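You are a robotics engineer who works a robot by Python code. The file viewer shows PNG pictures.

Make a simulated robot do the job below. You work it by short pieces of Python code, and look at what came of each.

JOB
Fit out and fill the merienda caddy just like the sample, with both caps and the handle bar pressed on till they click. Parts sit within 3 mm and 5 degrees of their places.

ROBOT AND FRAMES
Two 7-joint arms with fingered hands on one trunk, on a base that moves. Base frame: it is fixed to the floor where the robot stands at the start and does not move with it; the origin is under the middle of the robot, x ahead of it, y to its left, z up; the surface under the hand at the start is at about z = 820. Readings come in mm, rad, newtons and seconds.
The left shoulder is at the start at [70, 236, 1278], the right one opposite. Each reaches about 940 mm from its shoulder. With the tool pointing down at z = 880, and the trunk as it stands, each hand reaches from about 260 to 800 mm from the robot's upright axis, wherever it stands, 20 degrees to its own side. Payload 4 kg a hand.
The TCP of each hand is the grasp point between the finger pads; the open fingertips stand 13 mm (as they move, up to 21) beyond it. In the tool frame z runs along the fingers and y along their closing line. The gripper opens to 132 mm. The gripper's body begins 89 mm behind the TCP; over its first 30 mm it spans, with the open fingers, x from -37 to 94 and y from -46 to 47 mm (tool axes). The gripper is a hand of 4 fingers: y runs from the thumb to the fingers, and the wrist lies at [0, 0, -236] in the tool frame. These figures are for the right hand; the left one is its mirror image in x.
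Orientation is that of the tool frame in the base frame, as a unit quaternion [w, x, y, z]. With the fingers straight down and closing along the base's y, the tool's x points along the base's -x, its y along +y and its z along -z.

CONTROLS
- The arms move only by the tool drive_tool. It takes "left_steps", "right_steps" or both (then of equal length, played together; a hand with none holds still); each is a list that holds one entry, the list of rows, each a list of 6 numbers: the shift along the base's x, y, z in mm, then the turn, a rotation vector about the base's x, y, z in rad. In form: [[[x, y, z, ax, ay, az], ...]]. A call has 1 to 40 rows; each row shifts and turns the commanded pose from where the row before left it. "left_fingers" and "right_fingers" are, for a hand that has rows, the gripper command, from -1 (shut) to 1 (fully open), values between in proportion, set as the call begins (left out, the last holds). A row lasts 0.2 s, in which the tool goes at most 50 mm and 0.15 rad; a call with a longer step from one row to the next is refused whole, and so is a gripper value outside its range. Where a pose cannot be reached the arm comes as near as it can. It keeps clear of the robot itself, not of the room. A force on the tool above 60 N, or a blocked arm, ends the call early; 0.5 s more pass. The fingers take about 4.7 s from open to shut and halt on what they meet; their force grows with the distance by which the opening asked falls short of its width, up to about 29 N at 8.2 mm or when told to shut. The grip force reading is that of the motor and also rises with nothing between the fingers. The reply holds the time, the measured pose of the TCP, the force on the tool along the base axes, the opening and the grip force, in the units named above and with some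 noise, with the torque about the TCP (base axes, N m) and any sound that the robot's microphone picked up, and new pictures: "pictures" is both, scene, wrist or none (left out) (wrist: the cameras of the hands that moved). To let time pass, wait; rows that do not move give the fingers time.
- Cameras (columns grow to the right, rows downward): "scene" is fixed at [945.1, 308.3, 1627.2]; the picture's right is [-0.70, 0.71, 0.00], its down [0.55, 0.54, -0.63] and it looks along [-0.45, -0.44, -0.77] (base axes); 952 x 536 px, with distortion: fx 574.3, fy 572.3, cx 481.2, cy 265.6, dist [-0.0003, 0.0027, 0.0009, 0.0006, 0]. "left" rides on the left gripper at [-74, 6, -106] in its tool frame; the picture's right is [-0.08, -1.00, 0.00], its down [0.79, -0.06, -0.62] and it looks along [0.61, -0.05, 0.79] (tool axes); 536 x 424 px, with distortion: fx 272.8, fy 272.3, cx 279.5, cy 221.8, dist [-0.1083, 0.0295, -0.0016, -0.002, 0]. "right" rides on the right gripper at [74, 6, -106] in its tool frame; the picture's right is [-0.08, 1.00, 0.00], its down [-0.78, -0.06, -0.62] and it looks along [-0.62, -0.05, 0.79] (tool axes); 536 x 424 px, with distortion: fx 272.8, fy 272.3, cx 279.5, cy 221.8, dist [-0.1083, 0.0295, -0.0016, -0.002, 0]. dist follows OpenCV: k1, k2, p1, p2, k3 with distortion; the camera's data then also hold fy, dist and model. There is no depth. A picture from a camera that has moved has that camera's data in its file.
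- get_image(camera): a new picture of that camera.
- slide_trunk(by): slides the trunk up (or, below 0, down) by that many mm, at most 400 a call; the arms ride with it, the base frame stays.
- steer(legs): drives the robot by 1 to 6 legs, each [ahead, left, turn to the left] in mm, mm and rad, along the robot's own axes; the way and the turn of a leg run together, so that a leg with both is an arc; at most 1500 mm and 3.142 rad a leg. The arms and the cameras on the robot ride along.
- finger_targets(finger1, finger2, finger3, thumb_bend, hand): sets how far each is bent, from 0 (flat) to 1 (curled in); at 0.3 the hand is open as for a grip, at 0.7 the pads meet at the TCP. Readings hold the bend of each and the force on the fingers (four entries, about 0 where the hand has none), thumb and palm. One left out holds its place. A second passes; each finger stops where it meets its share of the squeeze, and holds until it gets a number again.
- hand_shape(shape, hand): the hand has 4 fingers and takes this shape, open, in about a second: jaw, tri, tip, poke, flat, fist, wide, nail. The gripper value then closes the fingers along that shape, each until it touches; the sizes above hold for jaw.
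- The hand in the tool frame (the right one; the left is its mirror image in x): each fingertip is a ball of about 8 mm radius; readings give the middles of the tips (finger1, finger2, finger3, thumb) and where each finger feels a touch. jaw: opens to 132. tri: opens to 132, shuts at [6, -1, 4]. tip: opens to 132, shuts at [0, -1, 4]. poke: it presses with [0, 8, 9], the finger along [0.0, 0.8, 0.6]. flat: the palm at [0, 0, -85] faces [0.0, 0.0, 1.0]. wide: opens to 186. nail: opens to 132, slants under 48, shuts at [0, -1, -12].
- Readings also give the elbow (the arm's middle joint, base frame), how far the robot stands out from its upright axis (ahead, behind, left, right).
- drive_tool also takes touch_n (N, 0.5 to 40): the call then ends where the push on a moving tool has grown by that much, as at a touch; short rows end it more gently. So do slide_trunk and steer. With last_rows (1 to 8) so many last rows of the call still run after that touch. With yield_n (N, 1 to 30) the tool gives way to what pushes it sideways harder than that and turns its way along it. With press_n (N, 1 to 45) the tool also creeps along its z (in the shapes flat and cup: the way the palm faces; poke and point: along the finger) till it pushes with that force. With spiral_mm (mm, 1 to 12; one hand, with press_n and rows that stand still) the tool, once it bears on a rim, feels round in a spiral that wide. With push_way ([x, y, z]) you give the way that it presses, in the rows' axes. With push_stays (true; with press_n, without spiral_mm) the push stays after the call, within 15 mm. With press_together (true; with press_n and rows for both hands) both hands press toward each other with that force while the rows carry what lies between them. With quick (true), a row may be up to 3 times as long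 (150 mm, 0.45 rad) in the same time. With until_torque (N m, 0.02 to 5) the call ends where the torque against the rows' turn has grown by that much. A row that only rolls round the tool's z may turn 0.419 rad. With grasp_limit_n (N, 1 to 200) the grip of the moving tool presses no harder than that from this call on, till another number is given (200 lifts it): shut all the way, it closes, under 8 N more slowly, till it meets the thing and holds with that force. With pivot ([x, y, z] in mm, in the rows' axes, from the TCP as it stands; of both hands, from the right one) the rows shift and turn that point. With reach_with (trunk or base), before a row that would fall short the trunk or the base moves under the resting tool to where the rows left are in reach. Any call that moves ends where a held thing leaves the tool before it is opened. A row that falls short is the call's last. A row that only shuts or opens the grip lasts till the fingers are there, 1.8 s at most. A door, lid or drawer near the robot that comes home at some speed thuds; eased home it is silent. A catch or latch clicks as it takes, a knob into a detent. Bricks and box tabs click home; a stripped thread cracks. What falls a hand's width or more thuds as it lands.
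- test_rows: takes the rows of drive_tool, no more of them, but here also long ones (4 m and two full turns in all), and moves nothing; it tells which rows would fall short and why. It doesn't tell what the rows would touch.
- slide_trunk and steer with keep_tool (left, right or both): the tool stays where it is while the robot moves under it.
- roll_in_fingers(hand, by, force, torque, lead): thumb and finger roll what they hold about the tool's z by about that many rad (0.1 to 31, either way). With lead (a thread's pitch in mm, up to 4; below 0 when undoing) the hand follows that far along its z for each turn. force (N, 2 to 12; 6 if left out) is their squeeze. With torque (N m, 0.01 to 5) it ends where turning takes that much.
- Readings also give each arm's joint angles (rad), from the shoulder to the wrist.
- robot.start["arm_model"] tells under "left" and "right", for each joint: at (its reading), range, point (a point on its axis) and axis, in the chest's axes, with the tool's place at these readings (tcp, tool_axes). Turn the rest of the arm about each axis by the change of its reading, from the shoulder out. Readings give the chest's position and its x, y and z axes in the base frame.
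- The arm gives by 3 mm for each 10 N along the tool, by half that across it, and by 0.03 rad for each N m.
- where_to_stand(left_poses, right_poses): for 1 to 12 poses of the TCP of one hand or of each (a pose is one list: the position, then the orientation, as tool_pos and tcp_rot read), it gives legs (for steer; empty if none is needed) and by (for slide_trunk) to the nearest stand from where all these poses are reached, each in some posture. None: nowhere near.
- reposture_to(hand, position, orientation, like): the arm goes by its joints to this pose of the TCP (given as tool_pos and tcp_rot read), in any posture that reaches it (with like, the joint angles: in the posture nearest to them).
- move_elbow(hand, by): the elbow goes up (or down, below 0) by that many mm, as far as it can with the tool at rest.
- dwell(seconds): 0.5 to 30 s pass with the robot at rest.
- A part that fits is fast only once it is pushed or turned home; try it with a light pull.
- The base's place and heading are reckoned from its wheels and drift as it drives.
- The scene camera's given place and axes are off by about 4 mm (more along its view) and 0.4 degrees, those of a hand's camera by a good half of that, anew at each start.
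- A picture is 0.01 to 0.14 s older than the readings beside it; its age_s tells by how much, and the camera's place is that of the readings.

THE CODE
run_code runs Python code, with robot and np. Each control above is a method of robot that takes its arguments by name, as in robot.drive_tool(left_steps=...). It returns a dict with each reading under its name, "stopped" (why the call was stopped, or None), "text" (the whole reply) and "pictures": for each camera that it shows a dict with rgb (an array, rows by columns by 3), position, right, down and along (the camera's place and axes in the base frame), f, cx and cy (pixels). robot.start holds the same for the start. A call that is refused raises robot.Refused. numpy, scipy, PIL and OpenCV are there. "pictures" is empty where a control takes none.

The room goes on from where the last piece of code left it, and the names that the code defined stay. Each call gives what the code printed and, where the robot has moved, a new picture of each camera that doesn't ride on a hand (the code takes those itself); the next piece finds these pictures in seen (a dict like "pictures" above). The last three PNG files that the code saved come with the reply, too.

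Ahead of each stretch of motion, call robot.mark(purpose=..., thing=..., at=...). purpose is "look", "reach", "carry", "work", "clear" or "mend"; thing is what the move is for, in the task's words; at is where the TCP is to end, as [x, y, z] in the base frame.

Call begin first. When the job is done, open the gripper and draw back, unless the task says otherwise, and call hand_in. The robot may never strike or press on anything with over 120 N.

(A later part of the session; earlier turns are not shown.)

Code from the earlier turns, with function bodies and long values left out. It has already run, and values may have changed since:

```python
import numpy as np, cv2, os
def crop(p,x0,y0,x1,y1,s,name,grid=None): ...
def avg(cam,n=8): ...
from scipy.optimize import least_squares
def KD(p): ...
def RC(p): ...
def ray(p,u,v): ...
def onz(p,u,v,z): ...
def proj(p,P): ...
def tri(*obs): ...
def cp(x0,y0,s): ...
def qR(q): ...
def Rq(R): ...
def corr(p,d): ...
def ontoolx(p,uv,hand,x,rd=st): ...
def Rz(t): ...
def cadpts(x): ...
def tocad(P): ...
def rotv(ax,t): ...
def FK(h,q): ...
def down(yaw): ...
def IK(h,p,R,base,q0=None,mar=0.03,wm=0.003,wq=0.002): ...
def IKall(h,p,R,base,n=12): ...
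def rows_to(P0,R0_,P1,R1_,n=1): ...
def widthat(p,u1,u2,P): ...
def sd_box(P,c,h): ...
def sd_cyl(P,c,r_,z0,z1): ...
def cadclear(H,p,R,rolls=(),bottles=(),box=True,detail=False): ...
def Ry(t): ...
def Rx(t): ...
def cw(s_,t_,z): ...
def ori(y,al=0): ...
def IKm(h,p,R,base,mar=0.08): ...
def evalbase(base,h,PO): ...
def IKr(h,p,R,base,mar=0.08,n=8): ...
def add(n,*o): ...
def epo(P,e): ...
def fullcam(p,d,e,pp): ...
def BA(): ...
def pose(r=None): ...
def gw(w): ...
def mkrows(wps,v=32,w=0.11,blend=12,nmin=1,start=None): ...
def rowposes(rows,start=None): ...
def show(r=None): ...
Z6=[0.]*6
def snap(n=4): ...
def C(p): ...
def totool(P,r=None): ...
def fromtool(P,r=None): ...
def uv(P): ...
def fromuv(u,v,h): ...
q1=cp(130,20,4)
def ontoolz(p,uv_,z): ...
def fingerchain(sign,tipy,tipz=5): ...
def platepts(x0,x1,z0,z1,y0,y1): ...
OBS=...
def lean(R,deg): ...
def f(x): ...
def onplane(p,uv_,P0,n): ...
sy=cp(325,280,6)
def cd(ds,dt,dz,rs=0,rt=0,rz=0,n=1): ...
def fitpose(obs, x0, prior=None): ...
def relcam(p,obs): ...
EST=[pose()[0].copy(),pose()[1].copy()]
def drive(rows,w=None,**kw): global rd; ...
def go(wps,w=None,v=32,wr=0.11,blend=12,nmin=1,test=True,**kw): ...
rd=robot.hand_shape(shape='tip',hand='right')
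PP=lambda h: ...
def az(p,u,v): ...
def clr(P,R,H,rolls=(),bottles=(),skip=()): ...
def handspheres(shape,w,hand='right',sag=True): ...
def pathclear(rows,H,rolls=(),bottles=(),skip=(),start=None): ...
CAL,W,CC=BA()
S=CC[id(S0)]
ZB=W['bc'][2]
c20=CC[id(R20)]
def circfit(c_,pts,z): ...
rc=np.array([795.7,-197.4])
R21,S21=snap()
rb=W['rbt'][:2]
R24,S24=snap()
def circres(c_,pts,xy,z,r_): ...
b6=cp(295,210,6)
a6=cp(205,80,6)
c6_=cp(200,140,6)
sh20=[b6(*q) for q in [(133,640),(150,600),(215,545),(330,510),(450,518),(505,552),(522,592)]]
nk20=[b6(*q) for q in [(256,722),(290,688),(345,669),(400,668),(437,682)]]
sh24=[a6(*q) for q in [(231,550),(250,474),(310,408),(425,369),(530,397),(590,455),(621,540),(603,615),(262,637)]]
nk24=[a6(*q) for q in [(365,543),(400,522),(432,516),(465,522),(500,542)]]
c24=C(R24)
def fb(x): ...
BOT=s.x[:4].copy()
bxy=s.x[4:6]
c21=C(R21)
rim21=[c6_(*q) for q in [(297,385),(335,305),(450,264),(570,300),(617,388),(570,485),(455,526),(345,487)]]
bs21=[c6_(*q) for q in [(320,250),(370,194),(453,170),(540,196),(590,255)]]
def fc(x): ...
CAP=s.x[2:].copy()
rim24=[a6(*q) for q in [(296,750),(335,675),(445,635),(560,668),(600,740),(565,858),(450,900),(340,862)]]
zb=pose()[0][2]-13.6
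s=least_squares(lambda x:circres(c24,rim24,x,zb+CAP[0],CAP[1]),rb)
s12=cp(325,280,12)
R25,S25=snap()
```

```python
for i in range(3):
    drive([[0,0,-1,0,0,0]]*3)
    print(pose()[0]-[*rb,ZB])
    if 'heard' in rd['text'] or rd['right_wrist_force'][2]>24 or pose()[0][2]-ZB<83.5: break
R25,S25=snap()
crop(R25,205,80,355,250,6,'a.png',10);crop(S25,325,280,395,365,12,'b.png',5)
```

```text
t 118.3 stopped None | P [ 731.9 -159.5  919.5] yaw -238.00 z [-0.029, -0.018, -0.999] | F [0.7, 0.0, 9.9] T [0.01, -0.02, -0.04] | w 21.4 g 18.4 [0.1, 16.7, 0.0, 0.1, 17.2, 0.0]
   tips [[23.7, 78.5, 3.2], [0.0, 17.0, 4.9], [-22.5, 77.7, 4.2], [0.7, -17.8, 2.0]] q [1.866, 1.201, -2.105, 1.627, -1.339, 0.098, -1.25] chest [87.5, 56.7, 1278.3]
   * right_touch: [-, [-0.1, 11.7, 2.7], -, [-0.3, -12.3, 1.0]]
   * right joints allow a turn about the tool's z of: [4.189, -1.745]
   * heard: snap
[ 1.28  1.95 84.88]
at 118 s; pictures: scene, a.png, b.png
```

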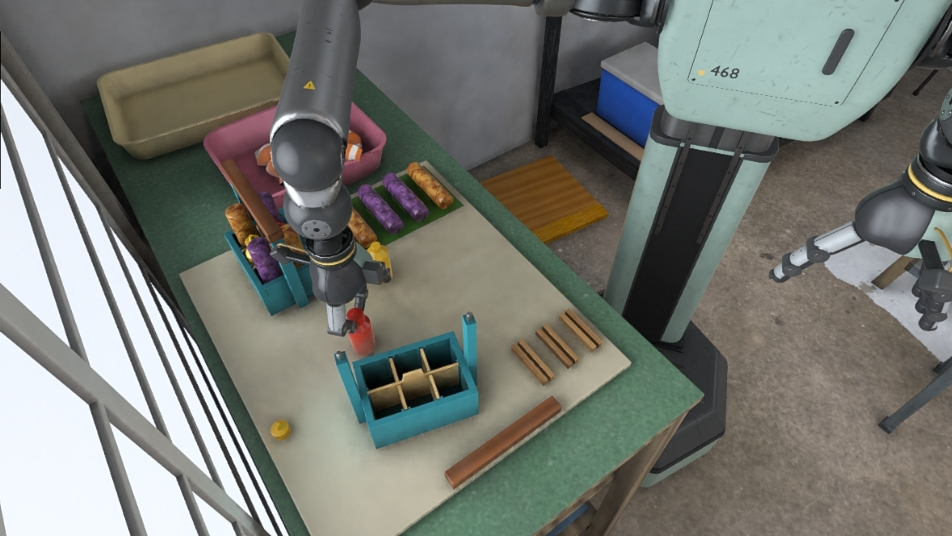

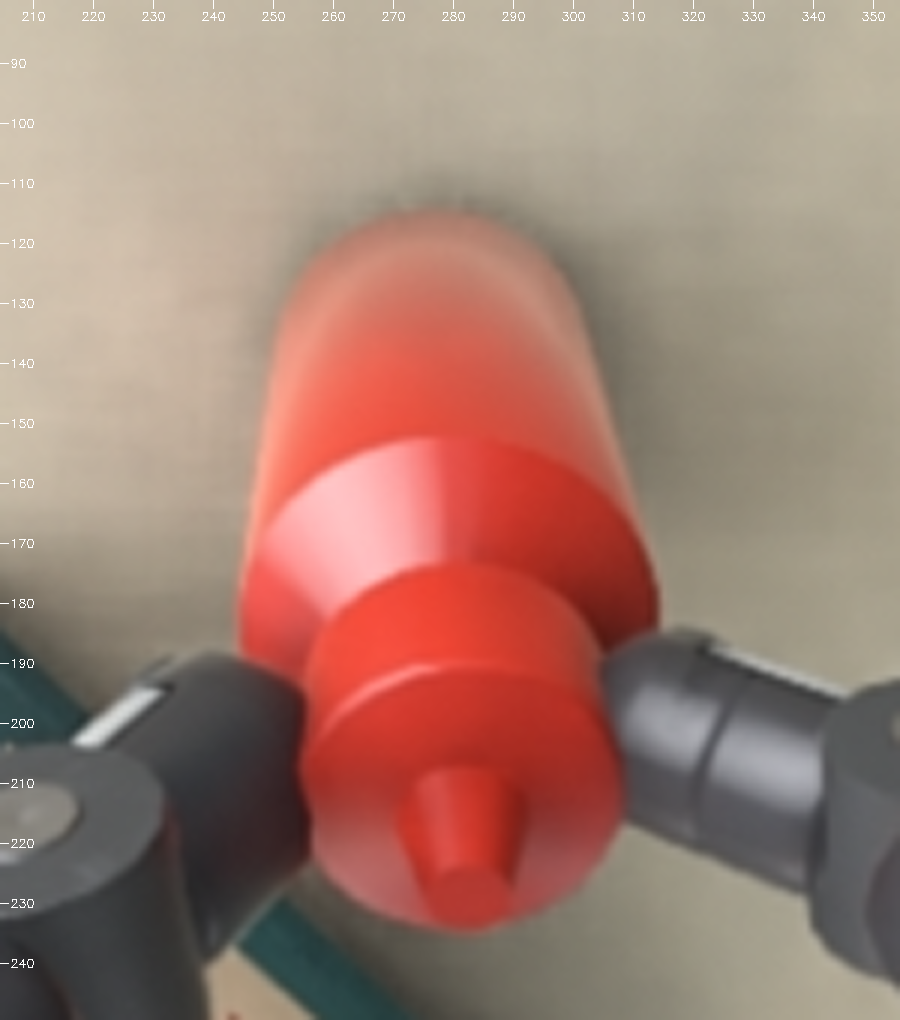

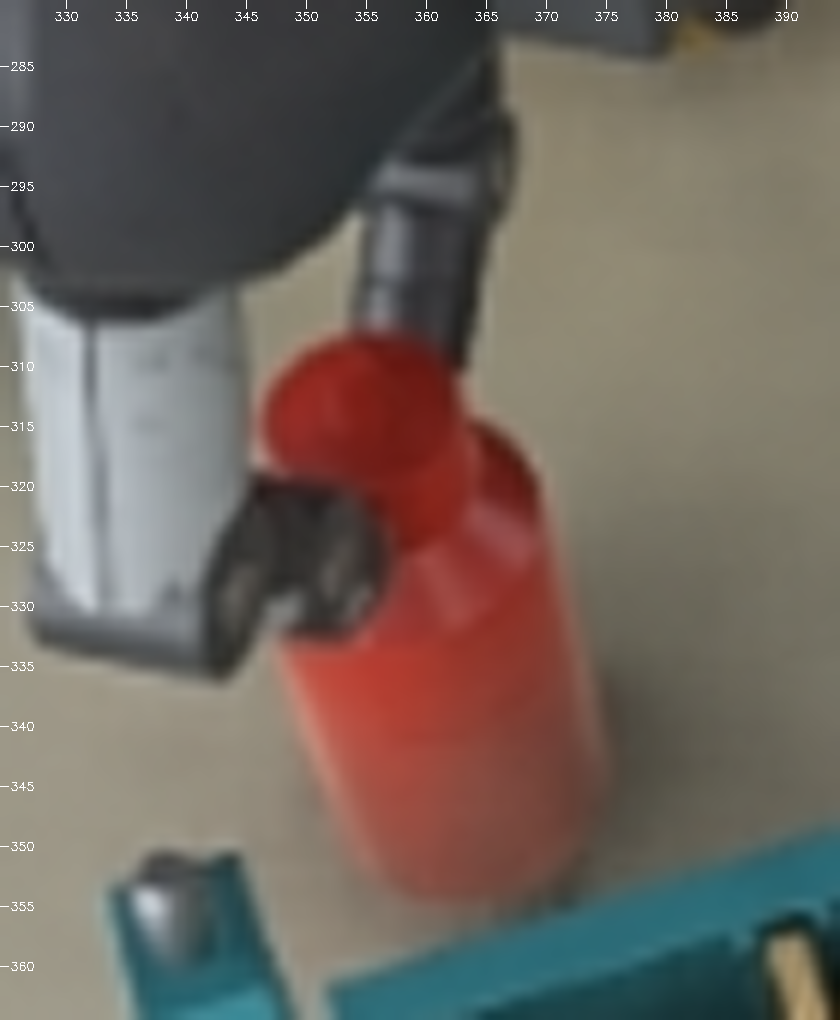

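```python
robot.mark(purpose='carry',thing='red bottle',at=[float(x) for x in cw(0,-23,95)])
drive([[0,0,3,0,0,0]]*5+[Z6]*2,w=0,grasp_limit_n=11)
print(pose()[0]-[*rb,ZB])
R26,S26=snap()
crop(R26,205,80,355,250,6,'a.png',10);crop(S26,325,280,395,365,12,'b.png',5)
```

```text
t 119.8 stopped None | P [ 730.3 -161.2  929.7] yaw -238.06 z [-0.033, -0.023, -0.999] | F [0.7, -0.7, 0.6] T [0.0, 0.02, 0.04] | w 20.5 g 10.9 [0.0, 10.3, 0.0, 0.1, 10.4, 0.0]
   tips [[22.6, 77.7, 4.0], [0.0, 17.0, 4.9], [-22.5, 77.7, 4.2], [0.3, -19.6, 2.7]] q [1.885, 1.208, -2.094, 1.635, -1.372, 0.105, -1.251] chest [89.8, 56.8, 1277.7]
   * right_mean force: [-0.16, -0.55, -0.55]
   * right_touch: [-, [0.1, 12.2, 4.0], -, [0.2, -13.2, 3.7]]
   * right joints allow a turn about the tool's z of: [4.189, -1.745]
[-0.32  0.25 95.08]
at 120 s; pictures: scene, a.png, b.png
```

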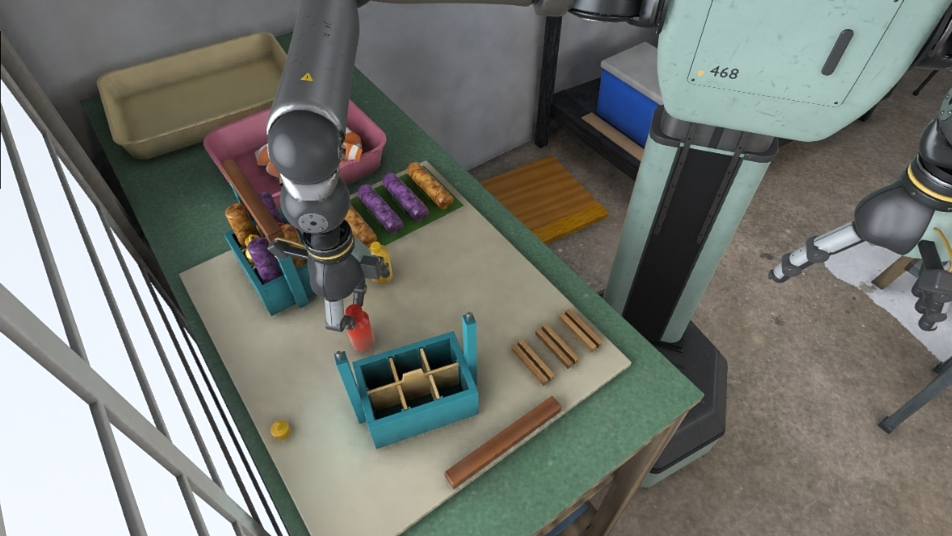

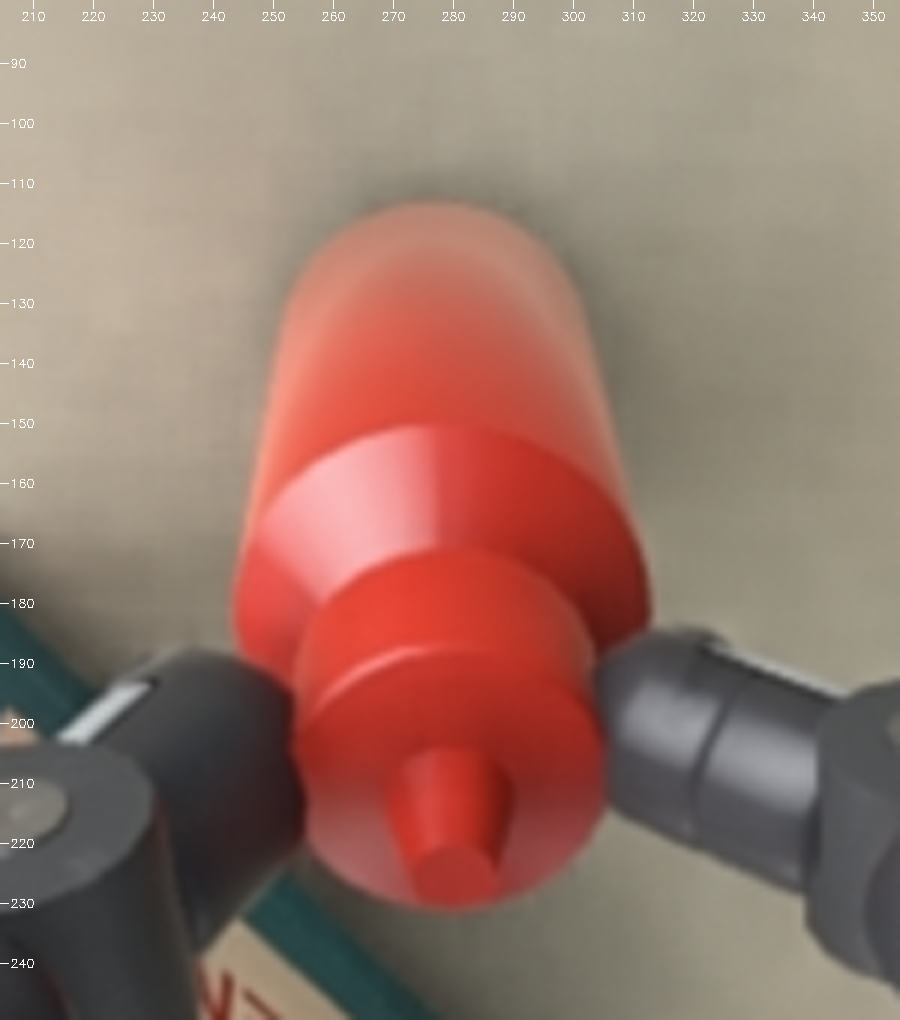

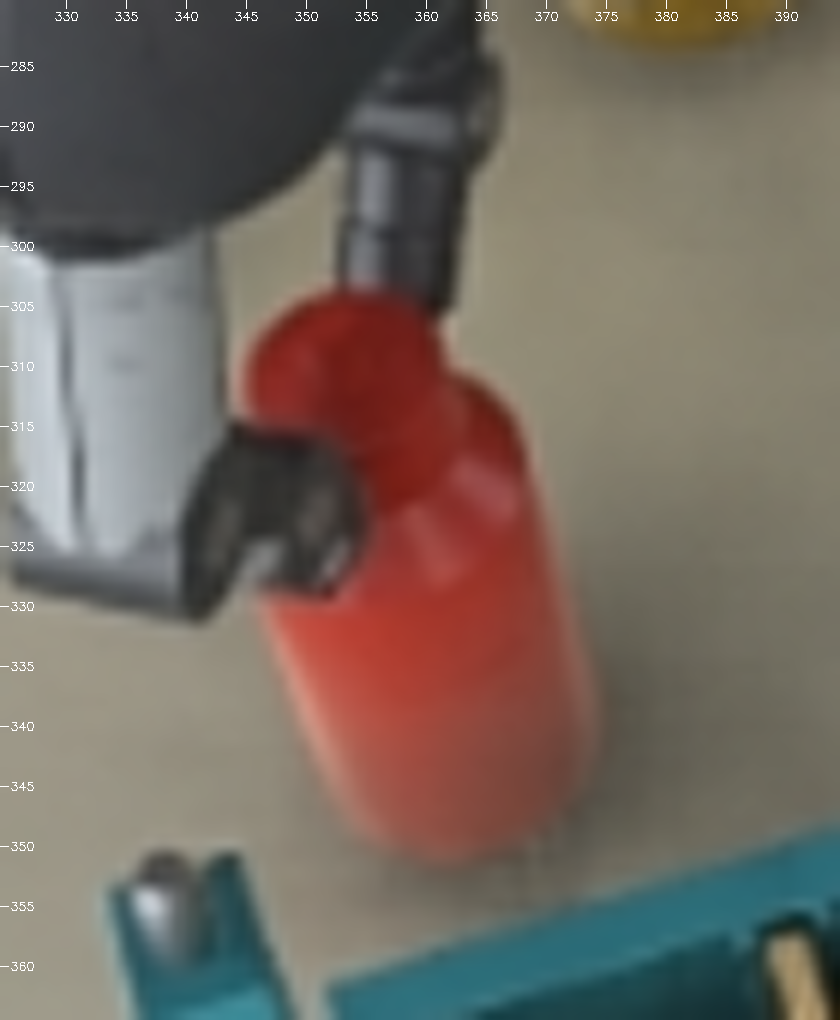

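```python
OBS.pop('rb')
P,R=pose();EST[:]=[P,R]
Hh=np.r_[handspheres('tip',21),[[0,0,z,18.6] for z in (30,50,69)],[[13*np.cos(t),13*np.sin(t),82,5.5] for t in np.linspace(0,6.28,12)]]
OB=lean(ori(119),-1.5)
wps=[(P+[0,5,78],R),(cw(2,-32,180),OB),(cw(0,-23.3,176),OB),(cw(0,-23.3,171),OB)]
rows=mkrows(wps,v=20,blend=10);print(len(rows),pathclear(rows,Hh))
go(wps,v=20,blend=10)
print(tocad(pose()[0]))
R27,S27=snap()
crop(R27,130,20,400,270,4,'a.png',20);crop(S27,325,280,490,455,6,'b.png',10)
```

```text
12 {'box': 14.2, 'tab': 6.2, 'yb': 27.5, 'board': 10.3}
t 122.8 stopped None | P [ 723.7  -47.3 1005.8] yaw -241.34 z [-0.021, -0.016, -1.0] | F [-0.7, 0.1, -0.9] T [0.01, 0.0, -0.01] | w 20.4 g 10.6 [0.1, 10.4, 0.0, 0.0, 10.4, 0.0]
   tips [[22.6, 77.7, 4.0], [0.0, 17.0, 4.9], [-22.5, 77.7, 4.2], [0.3, -19.6, 2.7]] q [2.122, 0.939, -2.238, 1.716, -1.342, 0.291, -0.902] chest [88.9, 57.1, 1276.4]
   * right_touch: [-, [-0.7, 12.1, 4.4], -, [-0.6, -12.8, 3.7]]
   * right joints allow a turn about the tool's z of: [3.84, -2.094]
[ -1.22 -21.2  171.18]
at 123 s; pictures: scene, a.png, b.png
```

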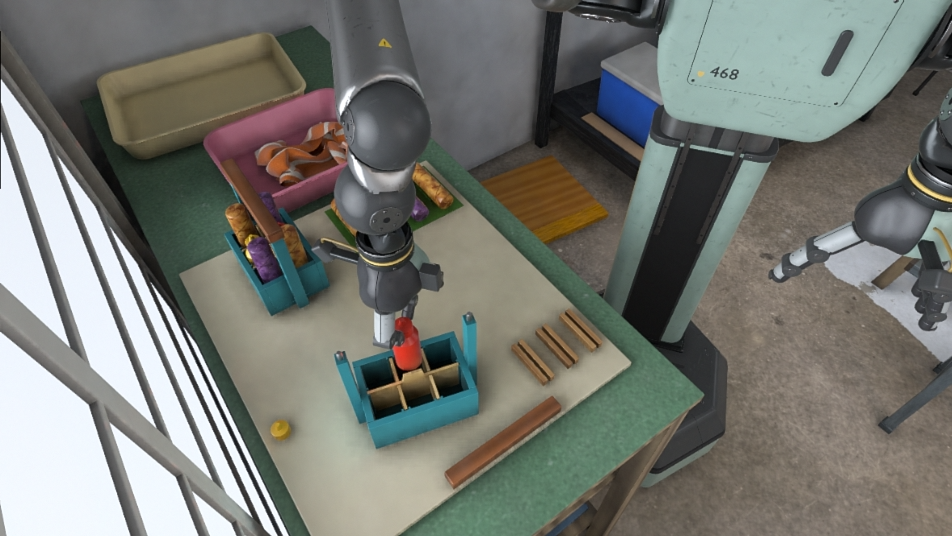

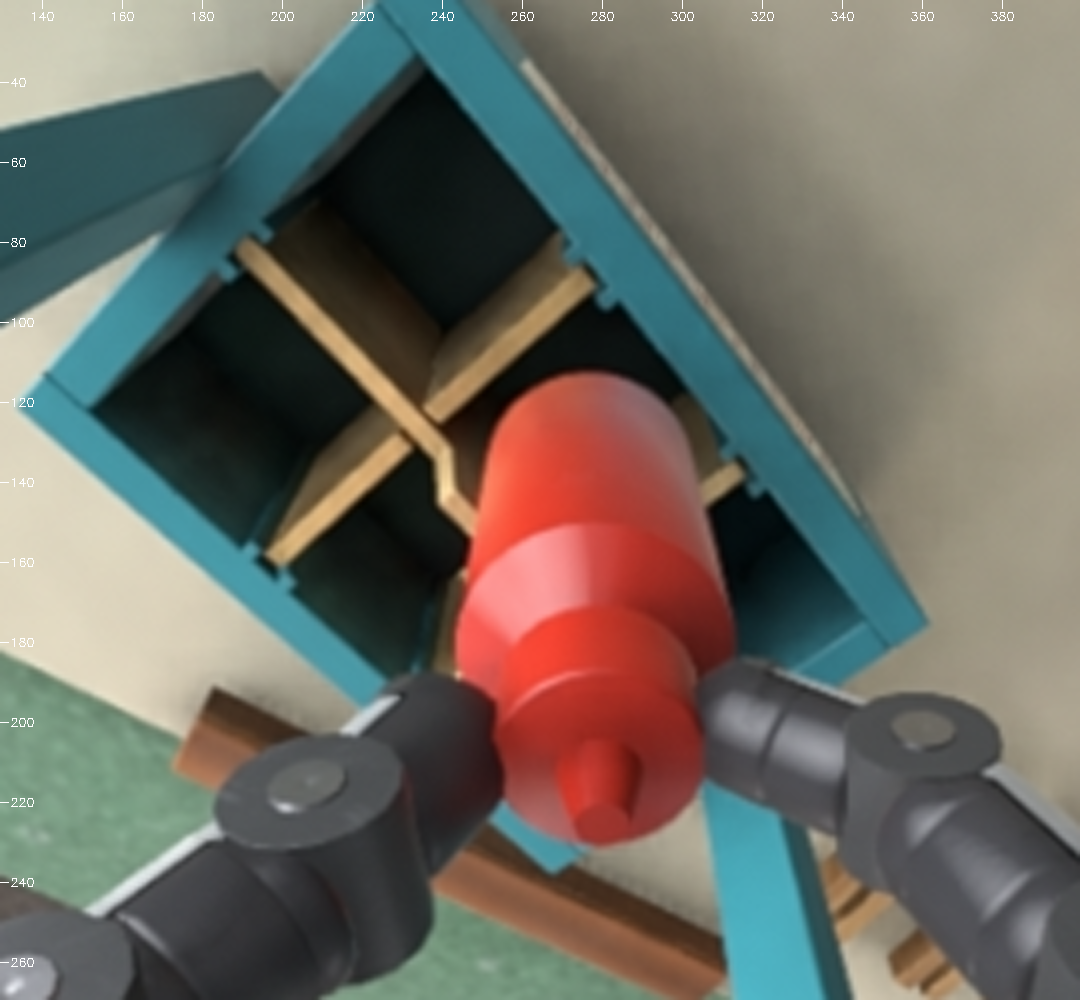

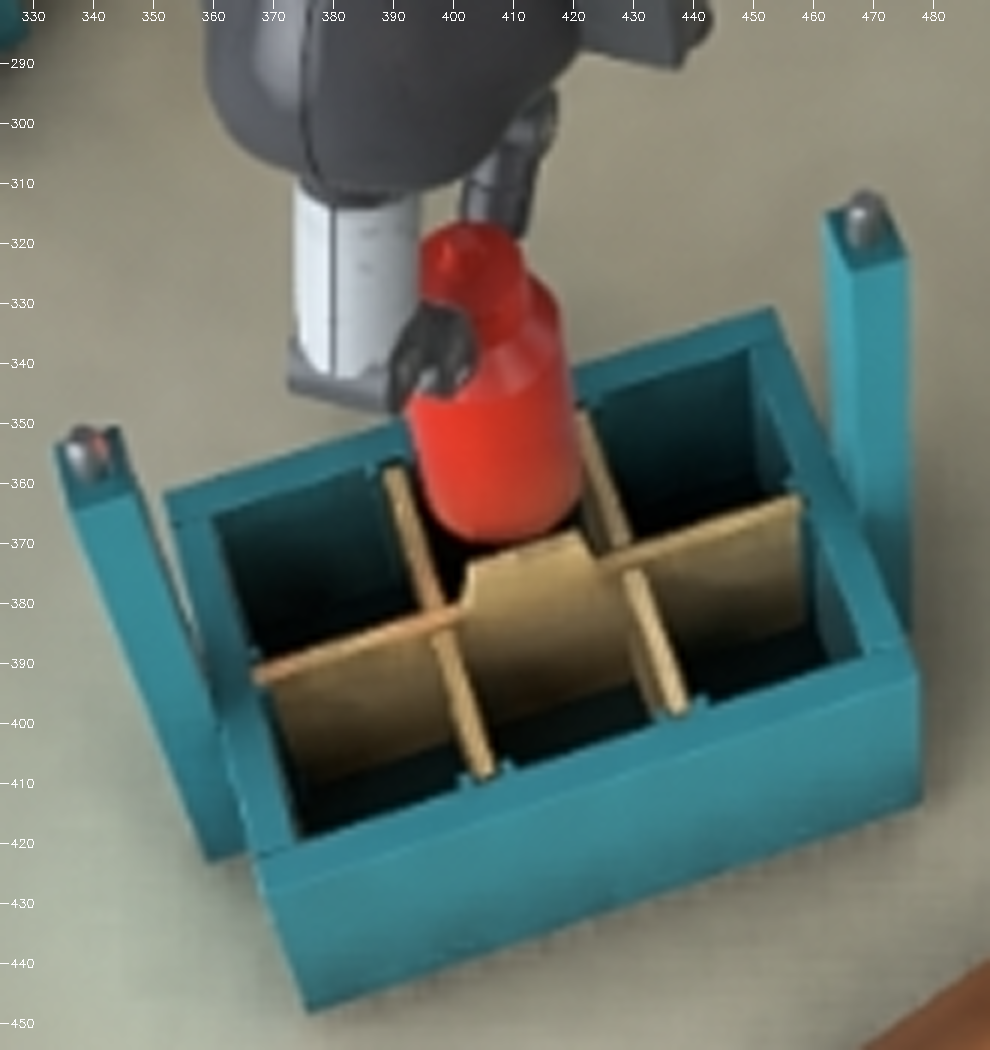

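```python
c27=relcam(R27,[(W['ci+-'],q1(423,53)),(W['ci++'],q1(90,412)),(W['c++'],q1(16,408)),(W['c--'],q1(930,622)),(W['ci--'],q1(866,620)),(W['c-+'],q1(555,873))])
zb=pose()[0][2]-87
def cfit(c_,pts,z,r_): return tocad([*least_squares(lambda x:circres(c_,pts,x,z,r_),pose()[0][:2]).x,z])
bb=cfit(c27,[q1(*q) for q in [(490,440),(520,395),(590,371),(655,392),(688,440)]],zb+1,18.3)
bs=cfit(c27,[q1(*q) for q in [(456,635),(490,565),(590,524),(690,555),(737,635)]],zb+63.7,18.54)
sb_=cfit(S,[sy(*q) for q in [(430,500),(460,535),(503,545),(550,525),(580,480)]],zb+1,18.3)
print(bb,bs,sb_)
ft=(bb*0.65+sb_*0.35);tl=(bb-bs)[:2]/62.7
top=ft[:2]-tl*86
drive(cd(-top[0],-22.9-top[1],-2,rs=-np.degrees(tl[1]),rt=np.degrees(tl[0]),n=2)+cd(0,0,-20,n=5)+cd(0,0,-48,n=10)+cd(0,0,-8,n=5),touch_n=3.5)
print(tocad(pose()[0]))
R28,S28=snap()
crop(R28,100,20,430,320,4,'a.png',20);crop(S28,325,280,490,455,6,'b.png',10)
```

```text
relcam shift [ 0.59  0.17 -0.66] [0.11 0.11 0.18] res 0.7200528716089991
[  0.51 -22.32  85.18] [ -0.39 -20.94 147.88] [  0.07 -21.4   85.18]
t 127.6 stopped stopped in row 21 (right hand): the force on the tool changed by as much as was asked; the commanded pose now lies on the row's line, as far along as the tool got | P [723.7 -53.  935.3] yaw -241.23 z [-0.022, 0.013, -1.0] | F [0.0, 0.2, 1.3] T [0.04, 0.0, 0.01] | w 20.5 g 11.4 [0.0, 10.8, 0.0, 0.1, 11.4, 0.1]
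   tips [[22.6, 77.7, 4.0], [0.0, 17.0, 4.9], [-22.5, 77.7, 4.2], [0.3, -19.6, 2.7]] q [1.969, 0.97, -2.246, 1.698, -1.199, 0.199, -0.916] chest [88.8, 57.3, 1276.4]
   * right_touch: [-, [-0.5, 12.5, 3.2], -, [0.4, -12.6, 2.4]]
   * right joints allow a turn about the tool's z of: [4.014, -2.094]
   * stopped in row 21 (right hand): the force on the tool changed by as much as was asked; the commanded pose now lies on the row's line, as far along as the tool got
[  1.26 -26.33 100.68]
at 128 s; pictures: scene, a.png, b.png
```

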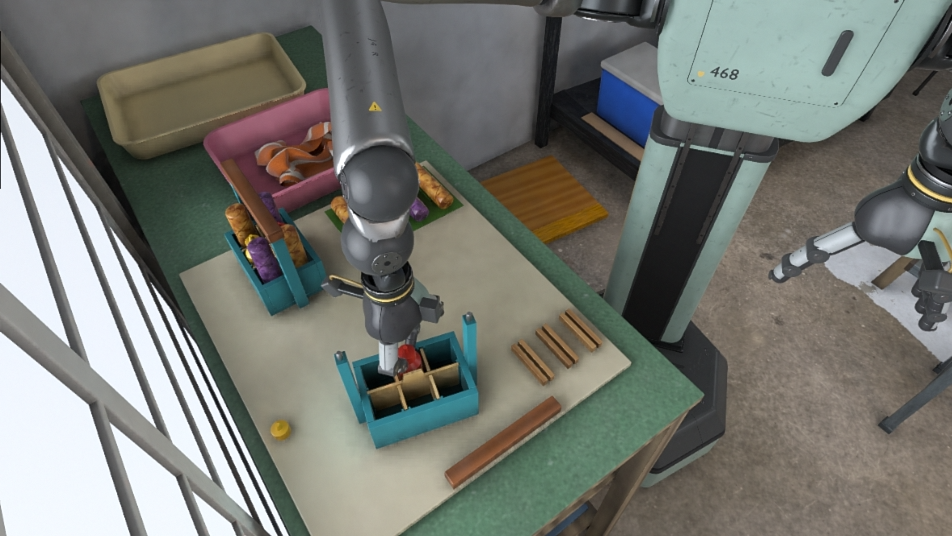

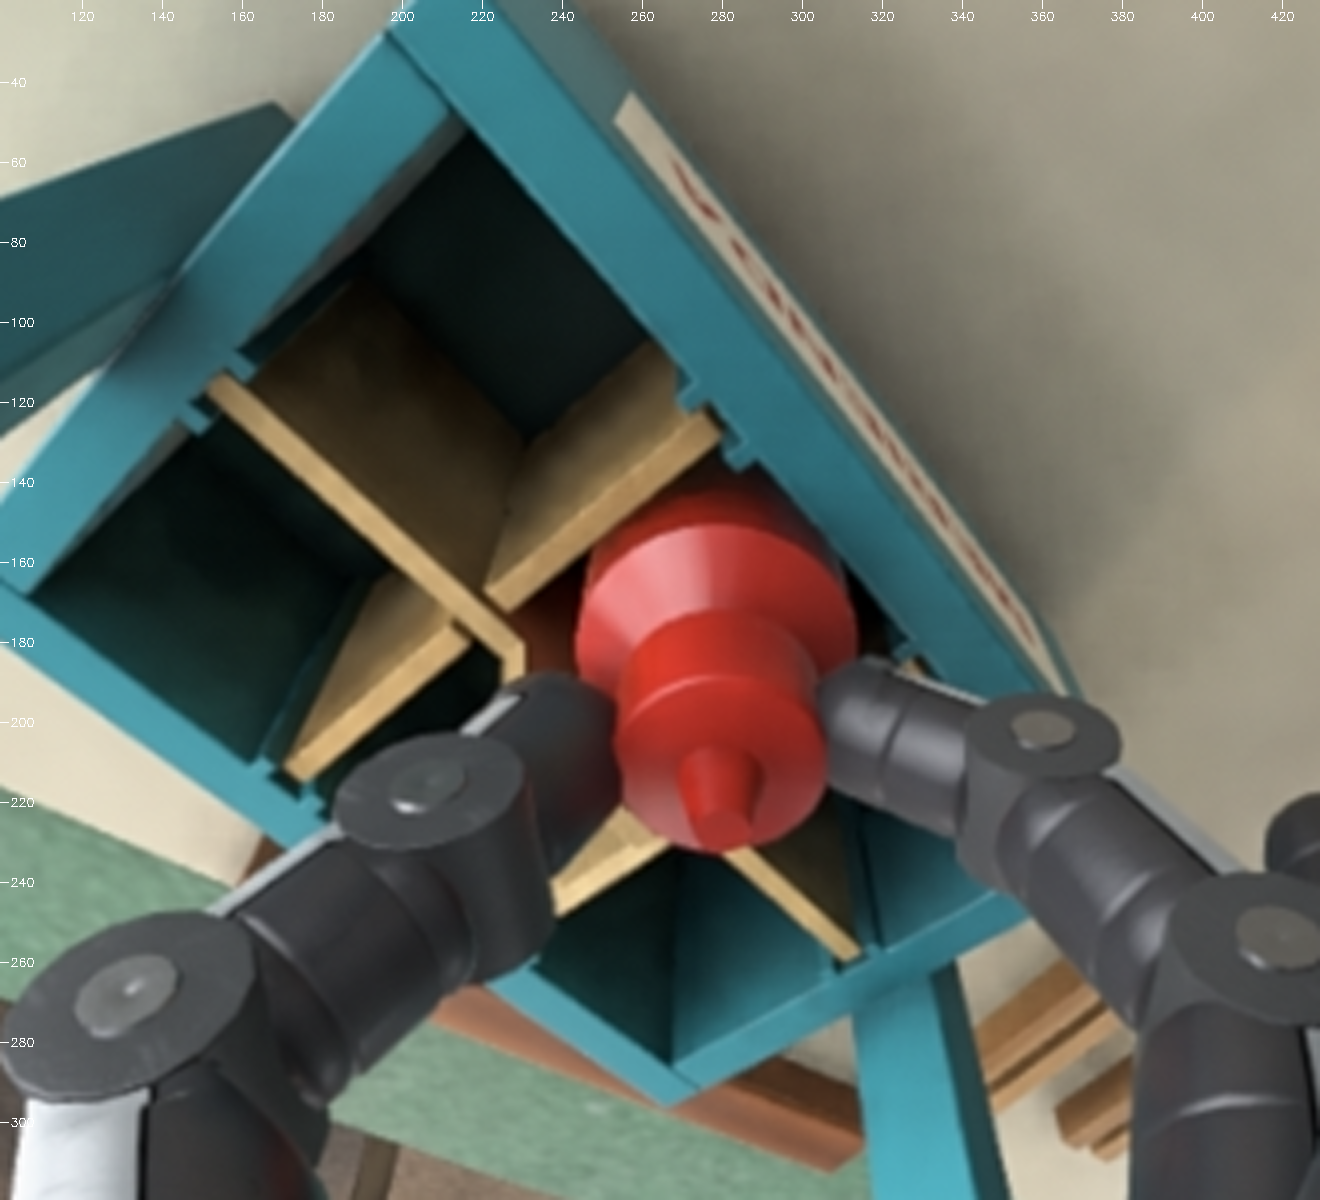

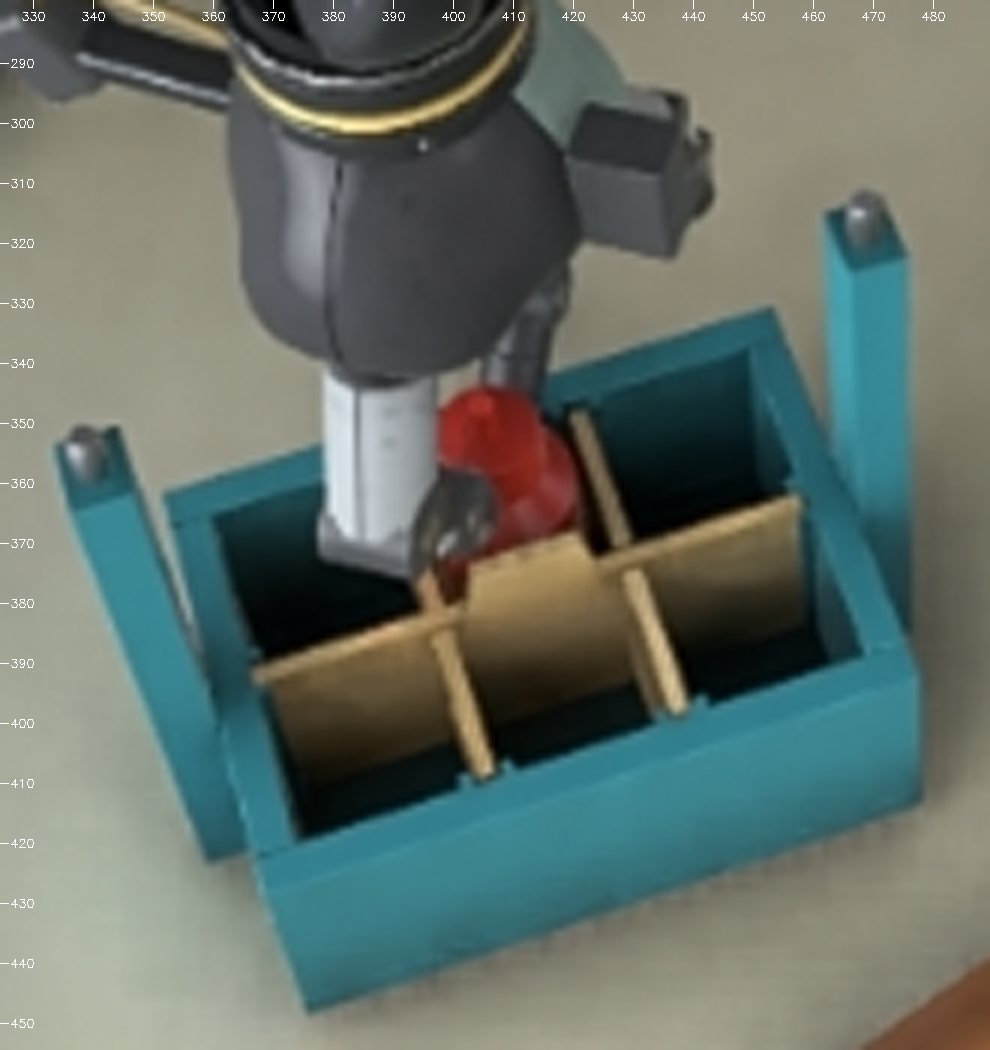

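```python
q6=cp(100,20,4)
c28=relcam(R28,[(W['ci+-'],q6(455,108)),(W['ci++'],q6(27,596)),(W['c-+'],q6(669,1109)),(W['ci-+'],q6(670,1065)),(cw(23.3,42.3,65.7),q6(295,777)),(cw(23.3,-42.3,65.7),q6(713,422))])
print('tcp',tocad(pose()[0]+c28['position']-C(R28)['position']))
print('tip',tocad(tri((c28,*q6(724,828)),(S,*sy(480,403)))[0]))
pts=[q6(*q) for q in [(576,640),(610,567),(710,525),(810,556),(857,637)]]
for h in (73.7,76): print(cfit(c28,pts,ZB+h,18.54))
print('tip in hand, on table press',ontoolz(R26,a6(455,875),-10),ontoolz(R28,q6(724,828),-10))
```

```text
relcam shift [ 0.16  0.86 -1.77] [-0.02  0.02  0.03] res 1.957100175782216
tcp [  1.42 -25.47  98.91]
tip [  1.86 -25.29 112.01]
[  0.82 -23.79  73.7 ]
[  1.56 -24.39  76.  ]
tip in hand, on table press [ -0.78  -0.61 -10.  ] [ -2.4   -0.57 -10.  ]
at 128 s; pictures: none, as the robot has not moved
```

```python
drive(cd(-1.0,1.7,1.0,n=2)+cd(0,0,-8,n=6),touch_n=4)
print(tocad(pose()[0]))
R28,S28=snap()
crop(R28,100,20,430,320,4,'a.png',20);crop(S28,325,280,490,455,6,'b.png',10)
```

```text
t 129.4 stopped stopped in row 7 (right hand): the force on the tool changed by as much as was asked; the commanded pose now lies on the row's line, as far along as the tool got | P [722.2 -49.2 934.4] yaw -241.23 z [-0.022, 0.013, -1.0] | F [-0.1, -0.7, 0.8] T [-0.02, 0.02, 0.0] | w 20.4 g 10.7 [0.0, 10.7, 0.0, 0.1, 10.8, 0.0]
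   tips [[22.6, 77.7, 4.0], [0.0, 17.0, 4.9], [-22.5, 77.7, 4.2], [0.3, -19.1, 2.4]] q [1.967, 0.969, -2.241, 1.7, -1.201, 0.199, -0.911] chest [88.9, 57.3, 1276.4]
   * right_touch: [-, [0.1, 12.1, 3.0], -, [0.3, -11.7, 2.9]]
   * right joints allow a turn about the tool's z of: [4.014, -2.094]
   * stopped in row 7 (right hand): the force on the tool changed by as much as was asked; the commanded pose now lies on the row's line, as far along as the tool got
[ -1.74 -23.56  99.78]
at 129 s; pictures: scene, a.png, b.png
```

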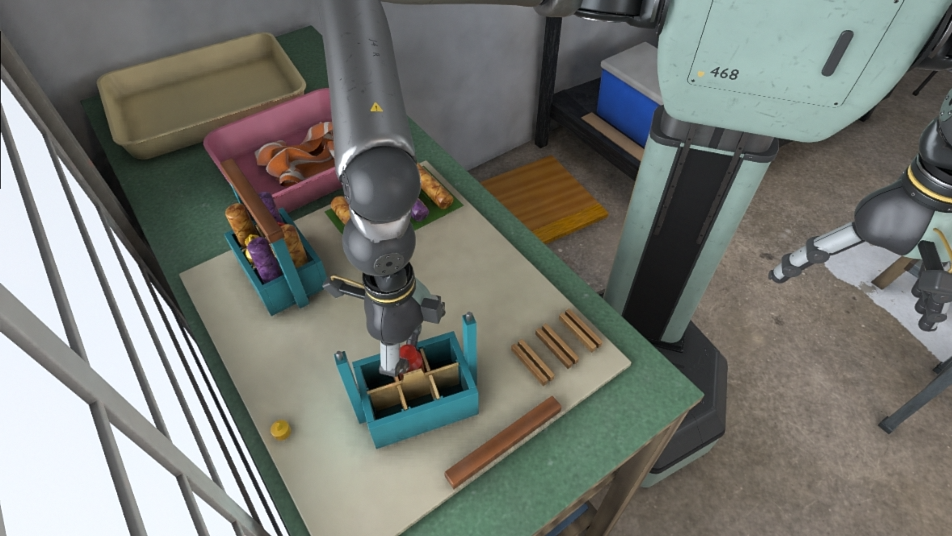

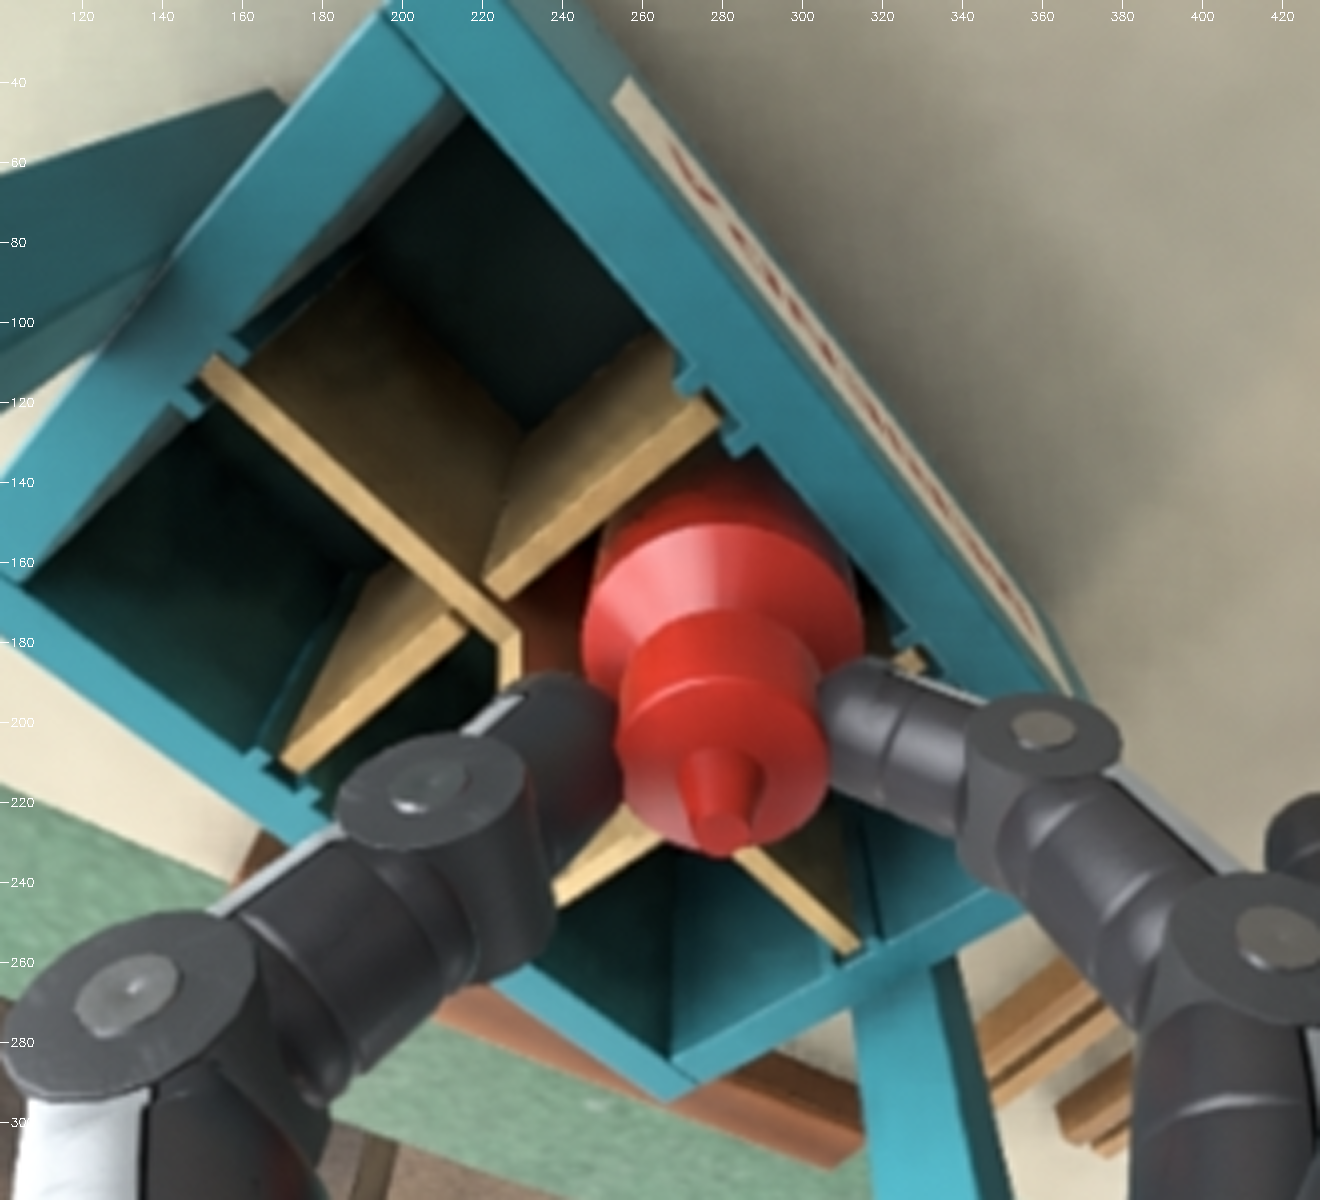

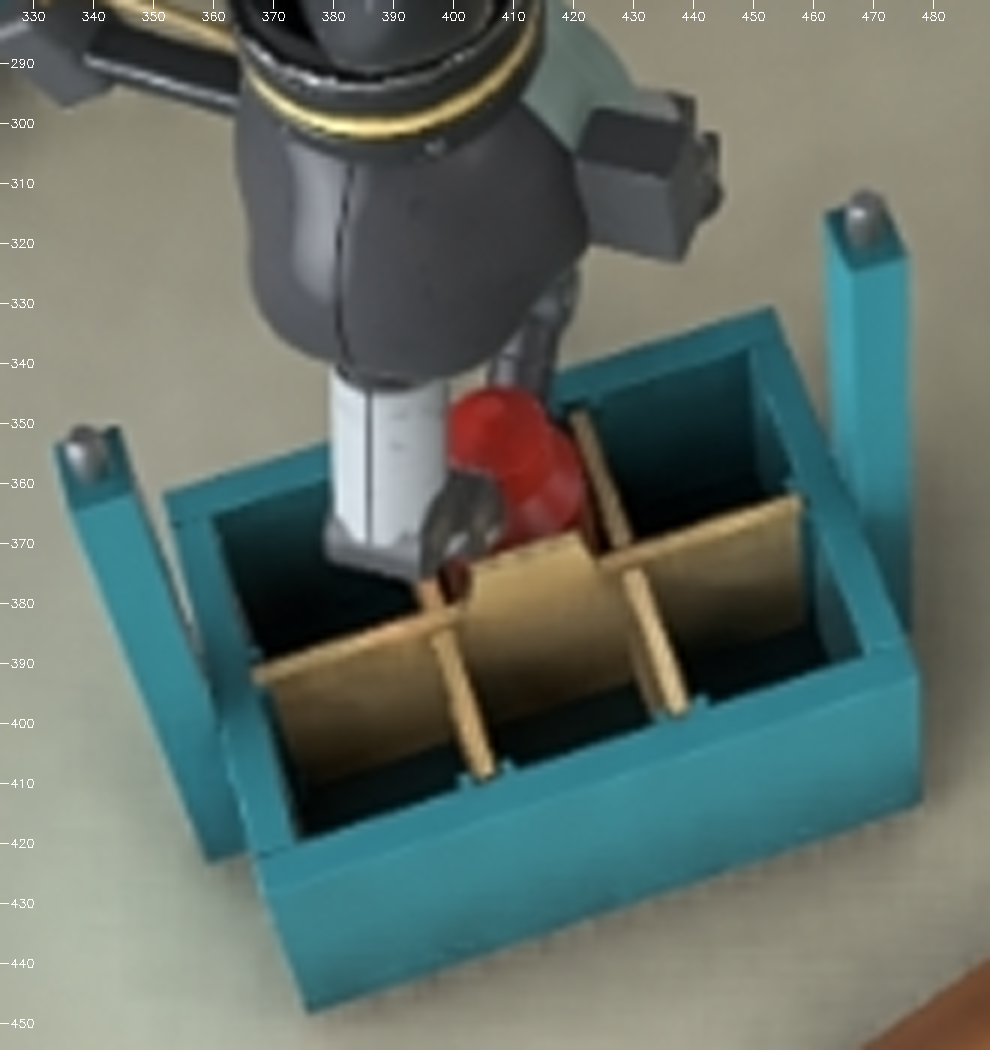

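```python
robot.mark(purpose='clear',thing='red bottle',at=[float(x) for x in cw(0,-25,135)])
drive([Z6],w=40)
P,R=pose();EST[:]=[P-[0,0,1],R]
yc=np.array([903.9,-133.6]);Hc=handspheres('tip',40)
print([(y,round(clr([*yc,ZB+14],lean(ori(y),-2),Hc,(),[(0,-23)],['yc']))) for y in range(0,130,10)])
for y in (30,60,90):
    OY=lean(ori(y),-2)
    wps=[(P+[0,0,32],R),(cw(25,-75,140),ori(112)),(cw(135,-105,125),ori(100)),([*yc,ZB+90],OY),([*yc,ZB+48],OY)]
    rows=mkrows(wps,v=26,blend=10);print(y,len(rows),pathclear(rows,Hc,(),[(0,-23)]))
    print(robot.test_rows(right_steps=[rows+[[0,0,-34,0,0,0]]])['text'][:200])
```

```text
t 131.1 stopped None | P [724.3 -49.4 932.1] yaw -241.23 z [-0.022, 0.013, -1.0] | F [-0.2, -0.7, 0.3] T [0.02, 0.03, 0.01] | w 39.6 g 0.0 [0.1, 0.0, 0.0, 0.1, 0.1, 0.0]
   tips [[23.0, 102.3, -12.4], [0.9, 27.8, 4.9], [-22.6, 101.3, -12.5], [0.7, -28.8, 2.4]] q [1.963, 0.967, -2.241, 1.698, -1.199, 0.197, -0.913] chest [88.9, 57.2, 1276.4]
   * right_mean force: [-0.1, -0.11, 0.48]
   * right joints allow a turn about the tool's z of: [4.014, -2.094]
[(0, 16), (10, 17), (20, 20), (30, 6), (40, -2), (50, 2), (60, 1), (70, -3), (80, 9), (90, 13), (100, 16), (110, 18), (120, 11)]
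30 23 {'box': 17.5, 'post-1': 37.3, 'post1': -11.9, 'bot(0, -23)': 6.1, 'tab': 6.0, 'yc': 14.7, 'board': 34.3, 'window': 20.0}
every row is in reach
right fingertips at the last pose, as now bent (base frame): [[832.0, -58.0, 865.0], [889.0, -110.0, 845.0], [873.0, -36.0, 865.0], [918.0, -159.0, 845.0]]
60 18 {'box': 11.9, 'post-1': 37.3, 'post1': -5.5, 'bot(0, -23)': 6.1, 'tab': 6.1, 'yc': 15.2, 'board': 34.3, 'window': 16.6}
right hand would fall short: row 19 (row 19: joint 3 at its end (1 is at the shoulder); short by 23.0 mm and 0.0 rad; another posture of the arm reaches the last pose; with reach_with the robot looks 
90 16 {'box': 13.2, 'post-1': 37.3, 'post1': 17.2, 'bot(0, -23)': 6.1, 'tab': 6.1, 'yc': 16.1, 'board': 34.3, 'window': 13.8}
right hand would fall short: row 14 (row 14: joint 3 at its end (1 is at the shoulder); short by 6.0 mm and 0.0 rad; another posture of the arm reaches the last pose; with reach_with the robot looks f
at 131 s; pictures: scene
```

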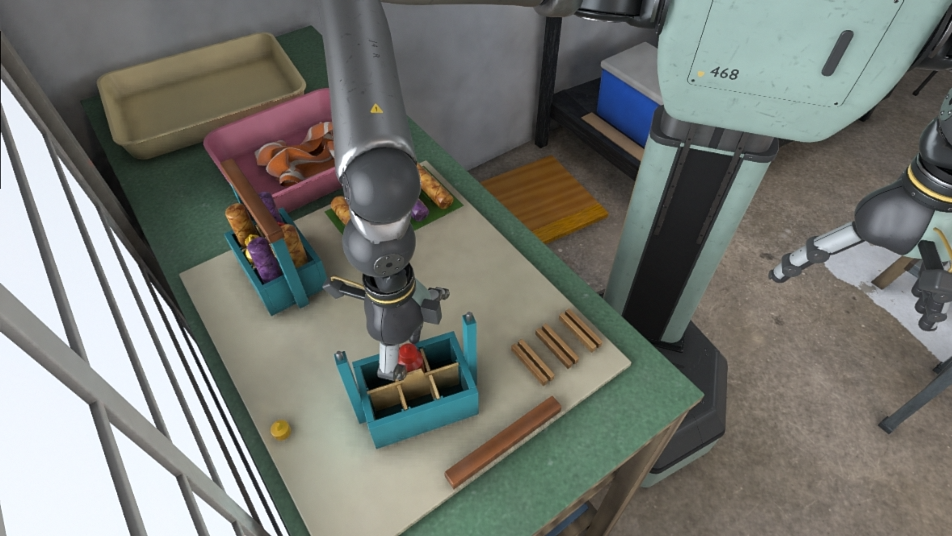

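```python
for y,ln in ((108,-2),(108,0),(108,1.5)):
    OY=lean(ori(y),ln)
    wps=[(P+[0,0,32],R),(cw(25,-75,138),ori(115)),(cw(135,-100,112),OY),([*yc,ZB+78],OY),([*yc,ZB+46],OY)]
    rows=mkrows(wps,v=24,blend=10);print(y,ln,len(rows),pathclear(rows+[[0,0,-32,0,0,0]],Hc,(),[(0,-23)]))
    print(robot.test_rows(right_steps=[rows+[[0,0,-8,0,0,0]]*4])['text'][:300])
```

```text
108 -2 17 {'box': 19.0, 'post-1': 37.1, 'post1': 16.6, 'bot(0, -23)': 6.1, 'tab': 5.6, 'yc': 7.0, 'board': 0.3, 'window': 18.7}
right hand would fall short: row 20 (row 20: joint 3 at its end (1 is at the shoulder); short by 8.0 mm and 0.0 rad; another posture of the arm reaches the last pose; with reach_with the robot looks for a place from which the rows are in reach)
right fingertips at the last pose, as now bent (base fr
108 0 17 {'box': 19.0, 'post-1': 37.1, 'post1': 16.6, 'bot(0, -23)': 6.1, 'tab': 5.6, 'yc': 6.9, 'board': 0.3, 'window': 20.5}
every row is in reach
right fingertips at the last pose, as now bent (base frame): [[814.0, -188.0, 861.0], [877.0, -143.0, 844.0], [800.0, -144.0, 861.0], [931.0, -125.0, 846.0]]
108 1.5 17 {'box': 19.0, 'post-1': 37.1, 'post1': 16.7, 'bot(0, -23)': 6.1, 'tab': 5.6, 'yc': 6.7, 'board': -0.4, 'window': 21.5}
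every row is in reach
right fingertips at the last pose, as now bent (base frame): [[813.0, -188.0, 858.0], [877.0, -143.0, 843.0], [800.0, -144.0, 858.0], [931.0, -125.0, 847.0]]
at 131 s; pictures: scene
```

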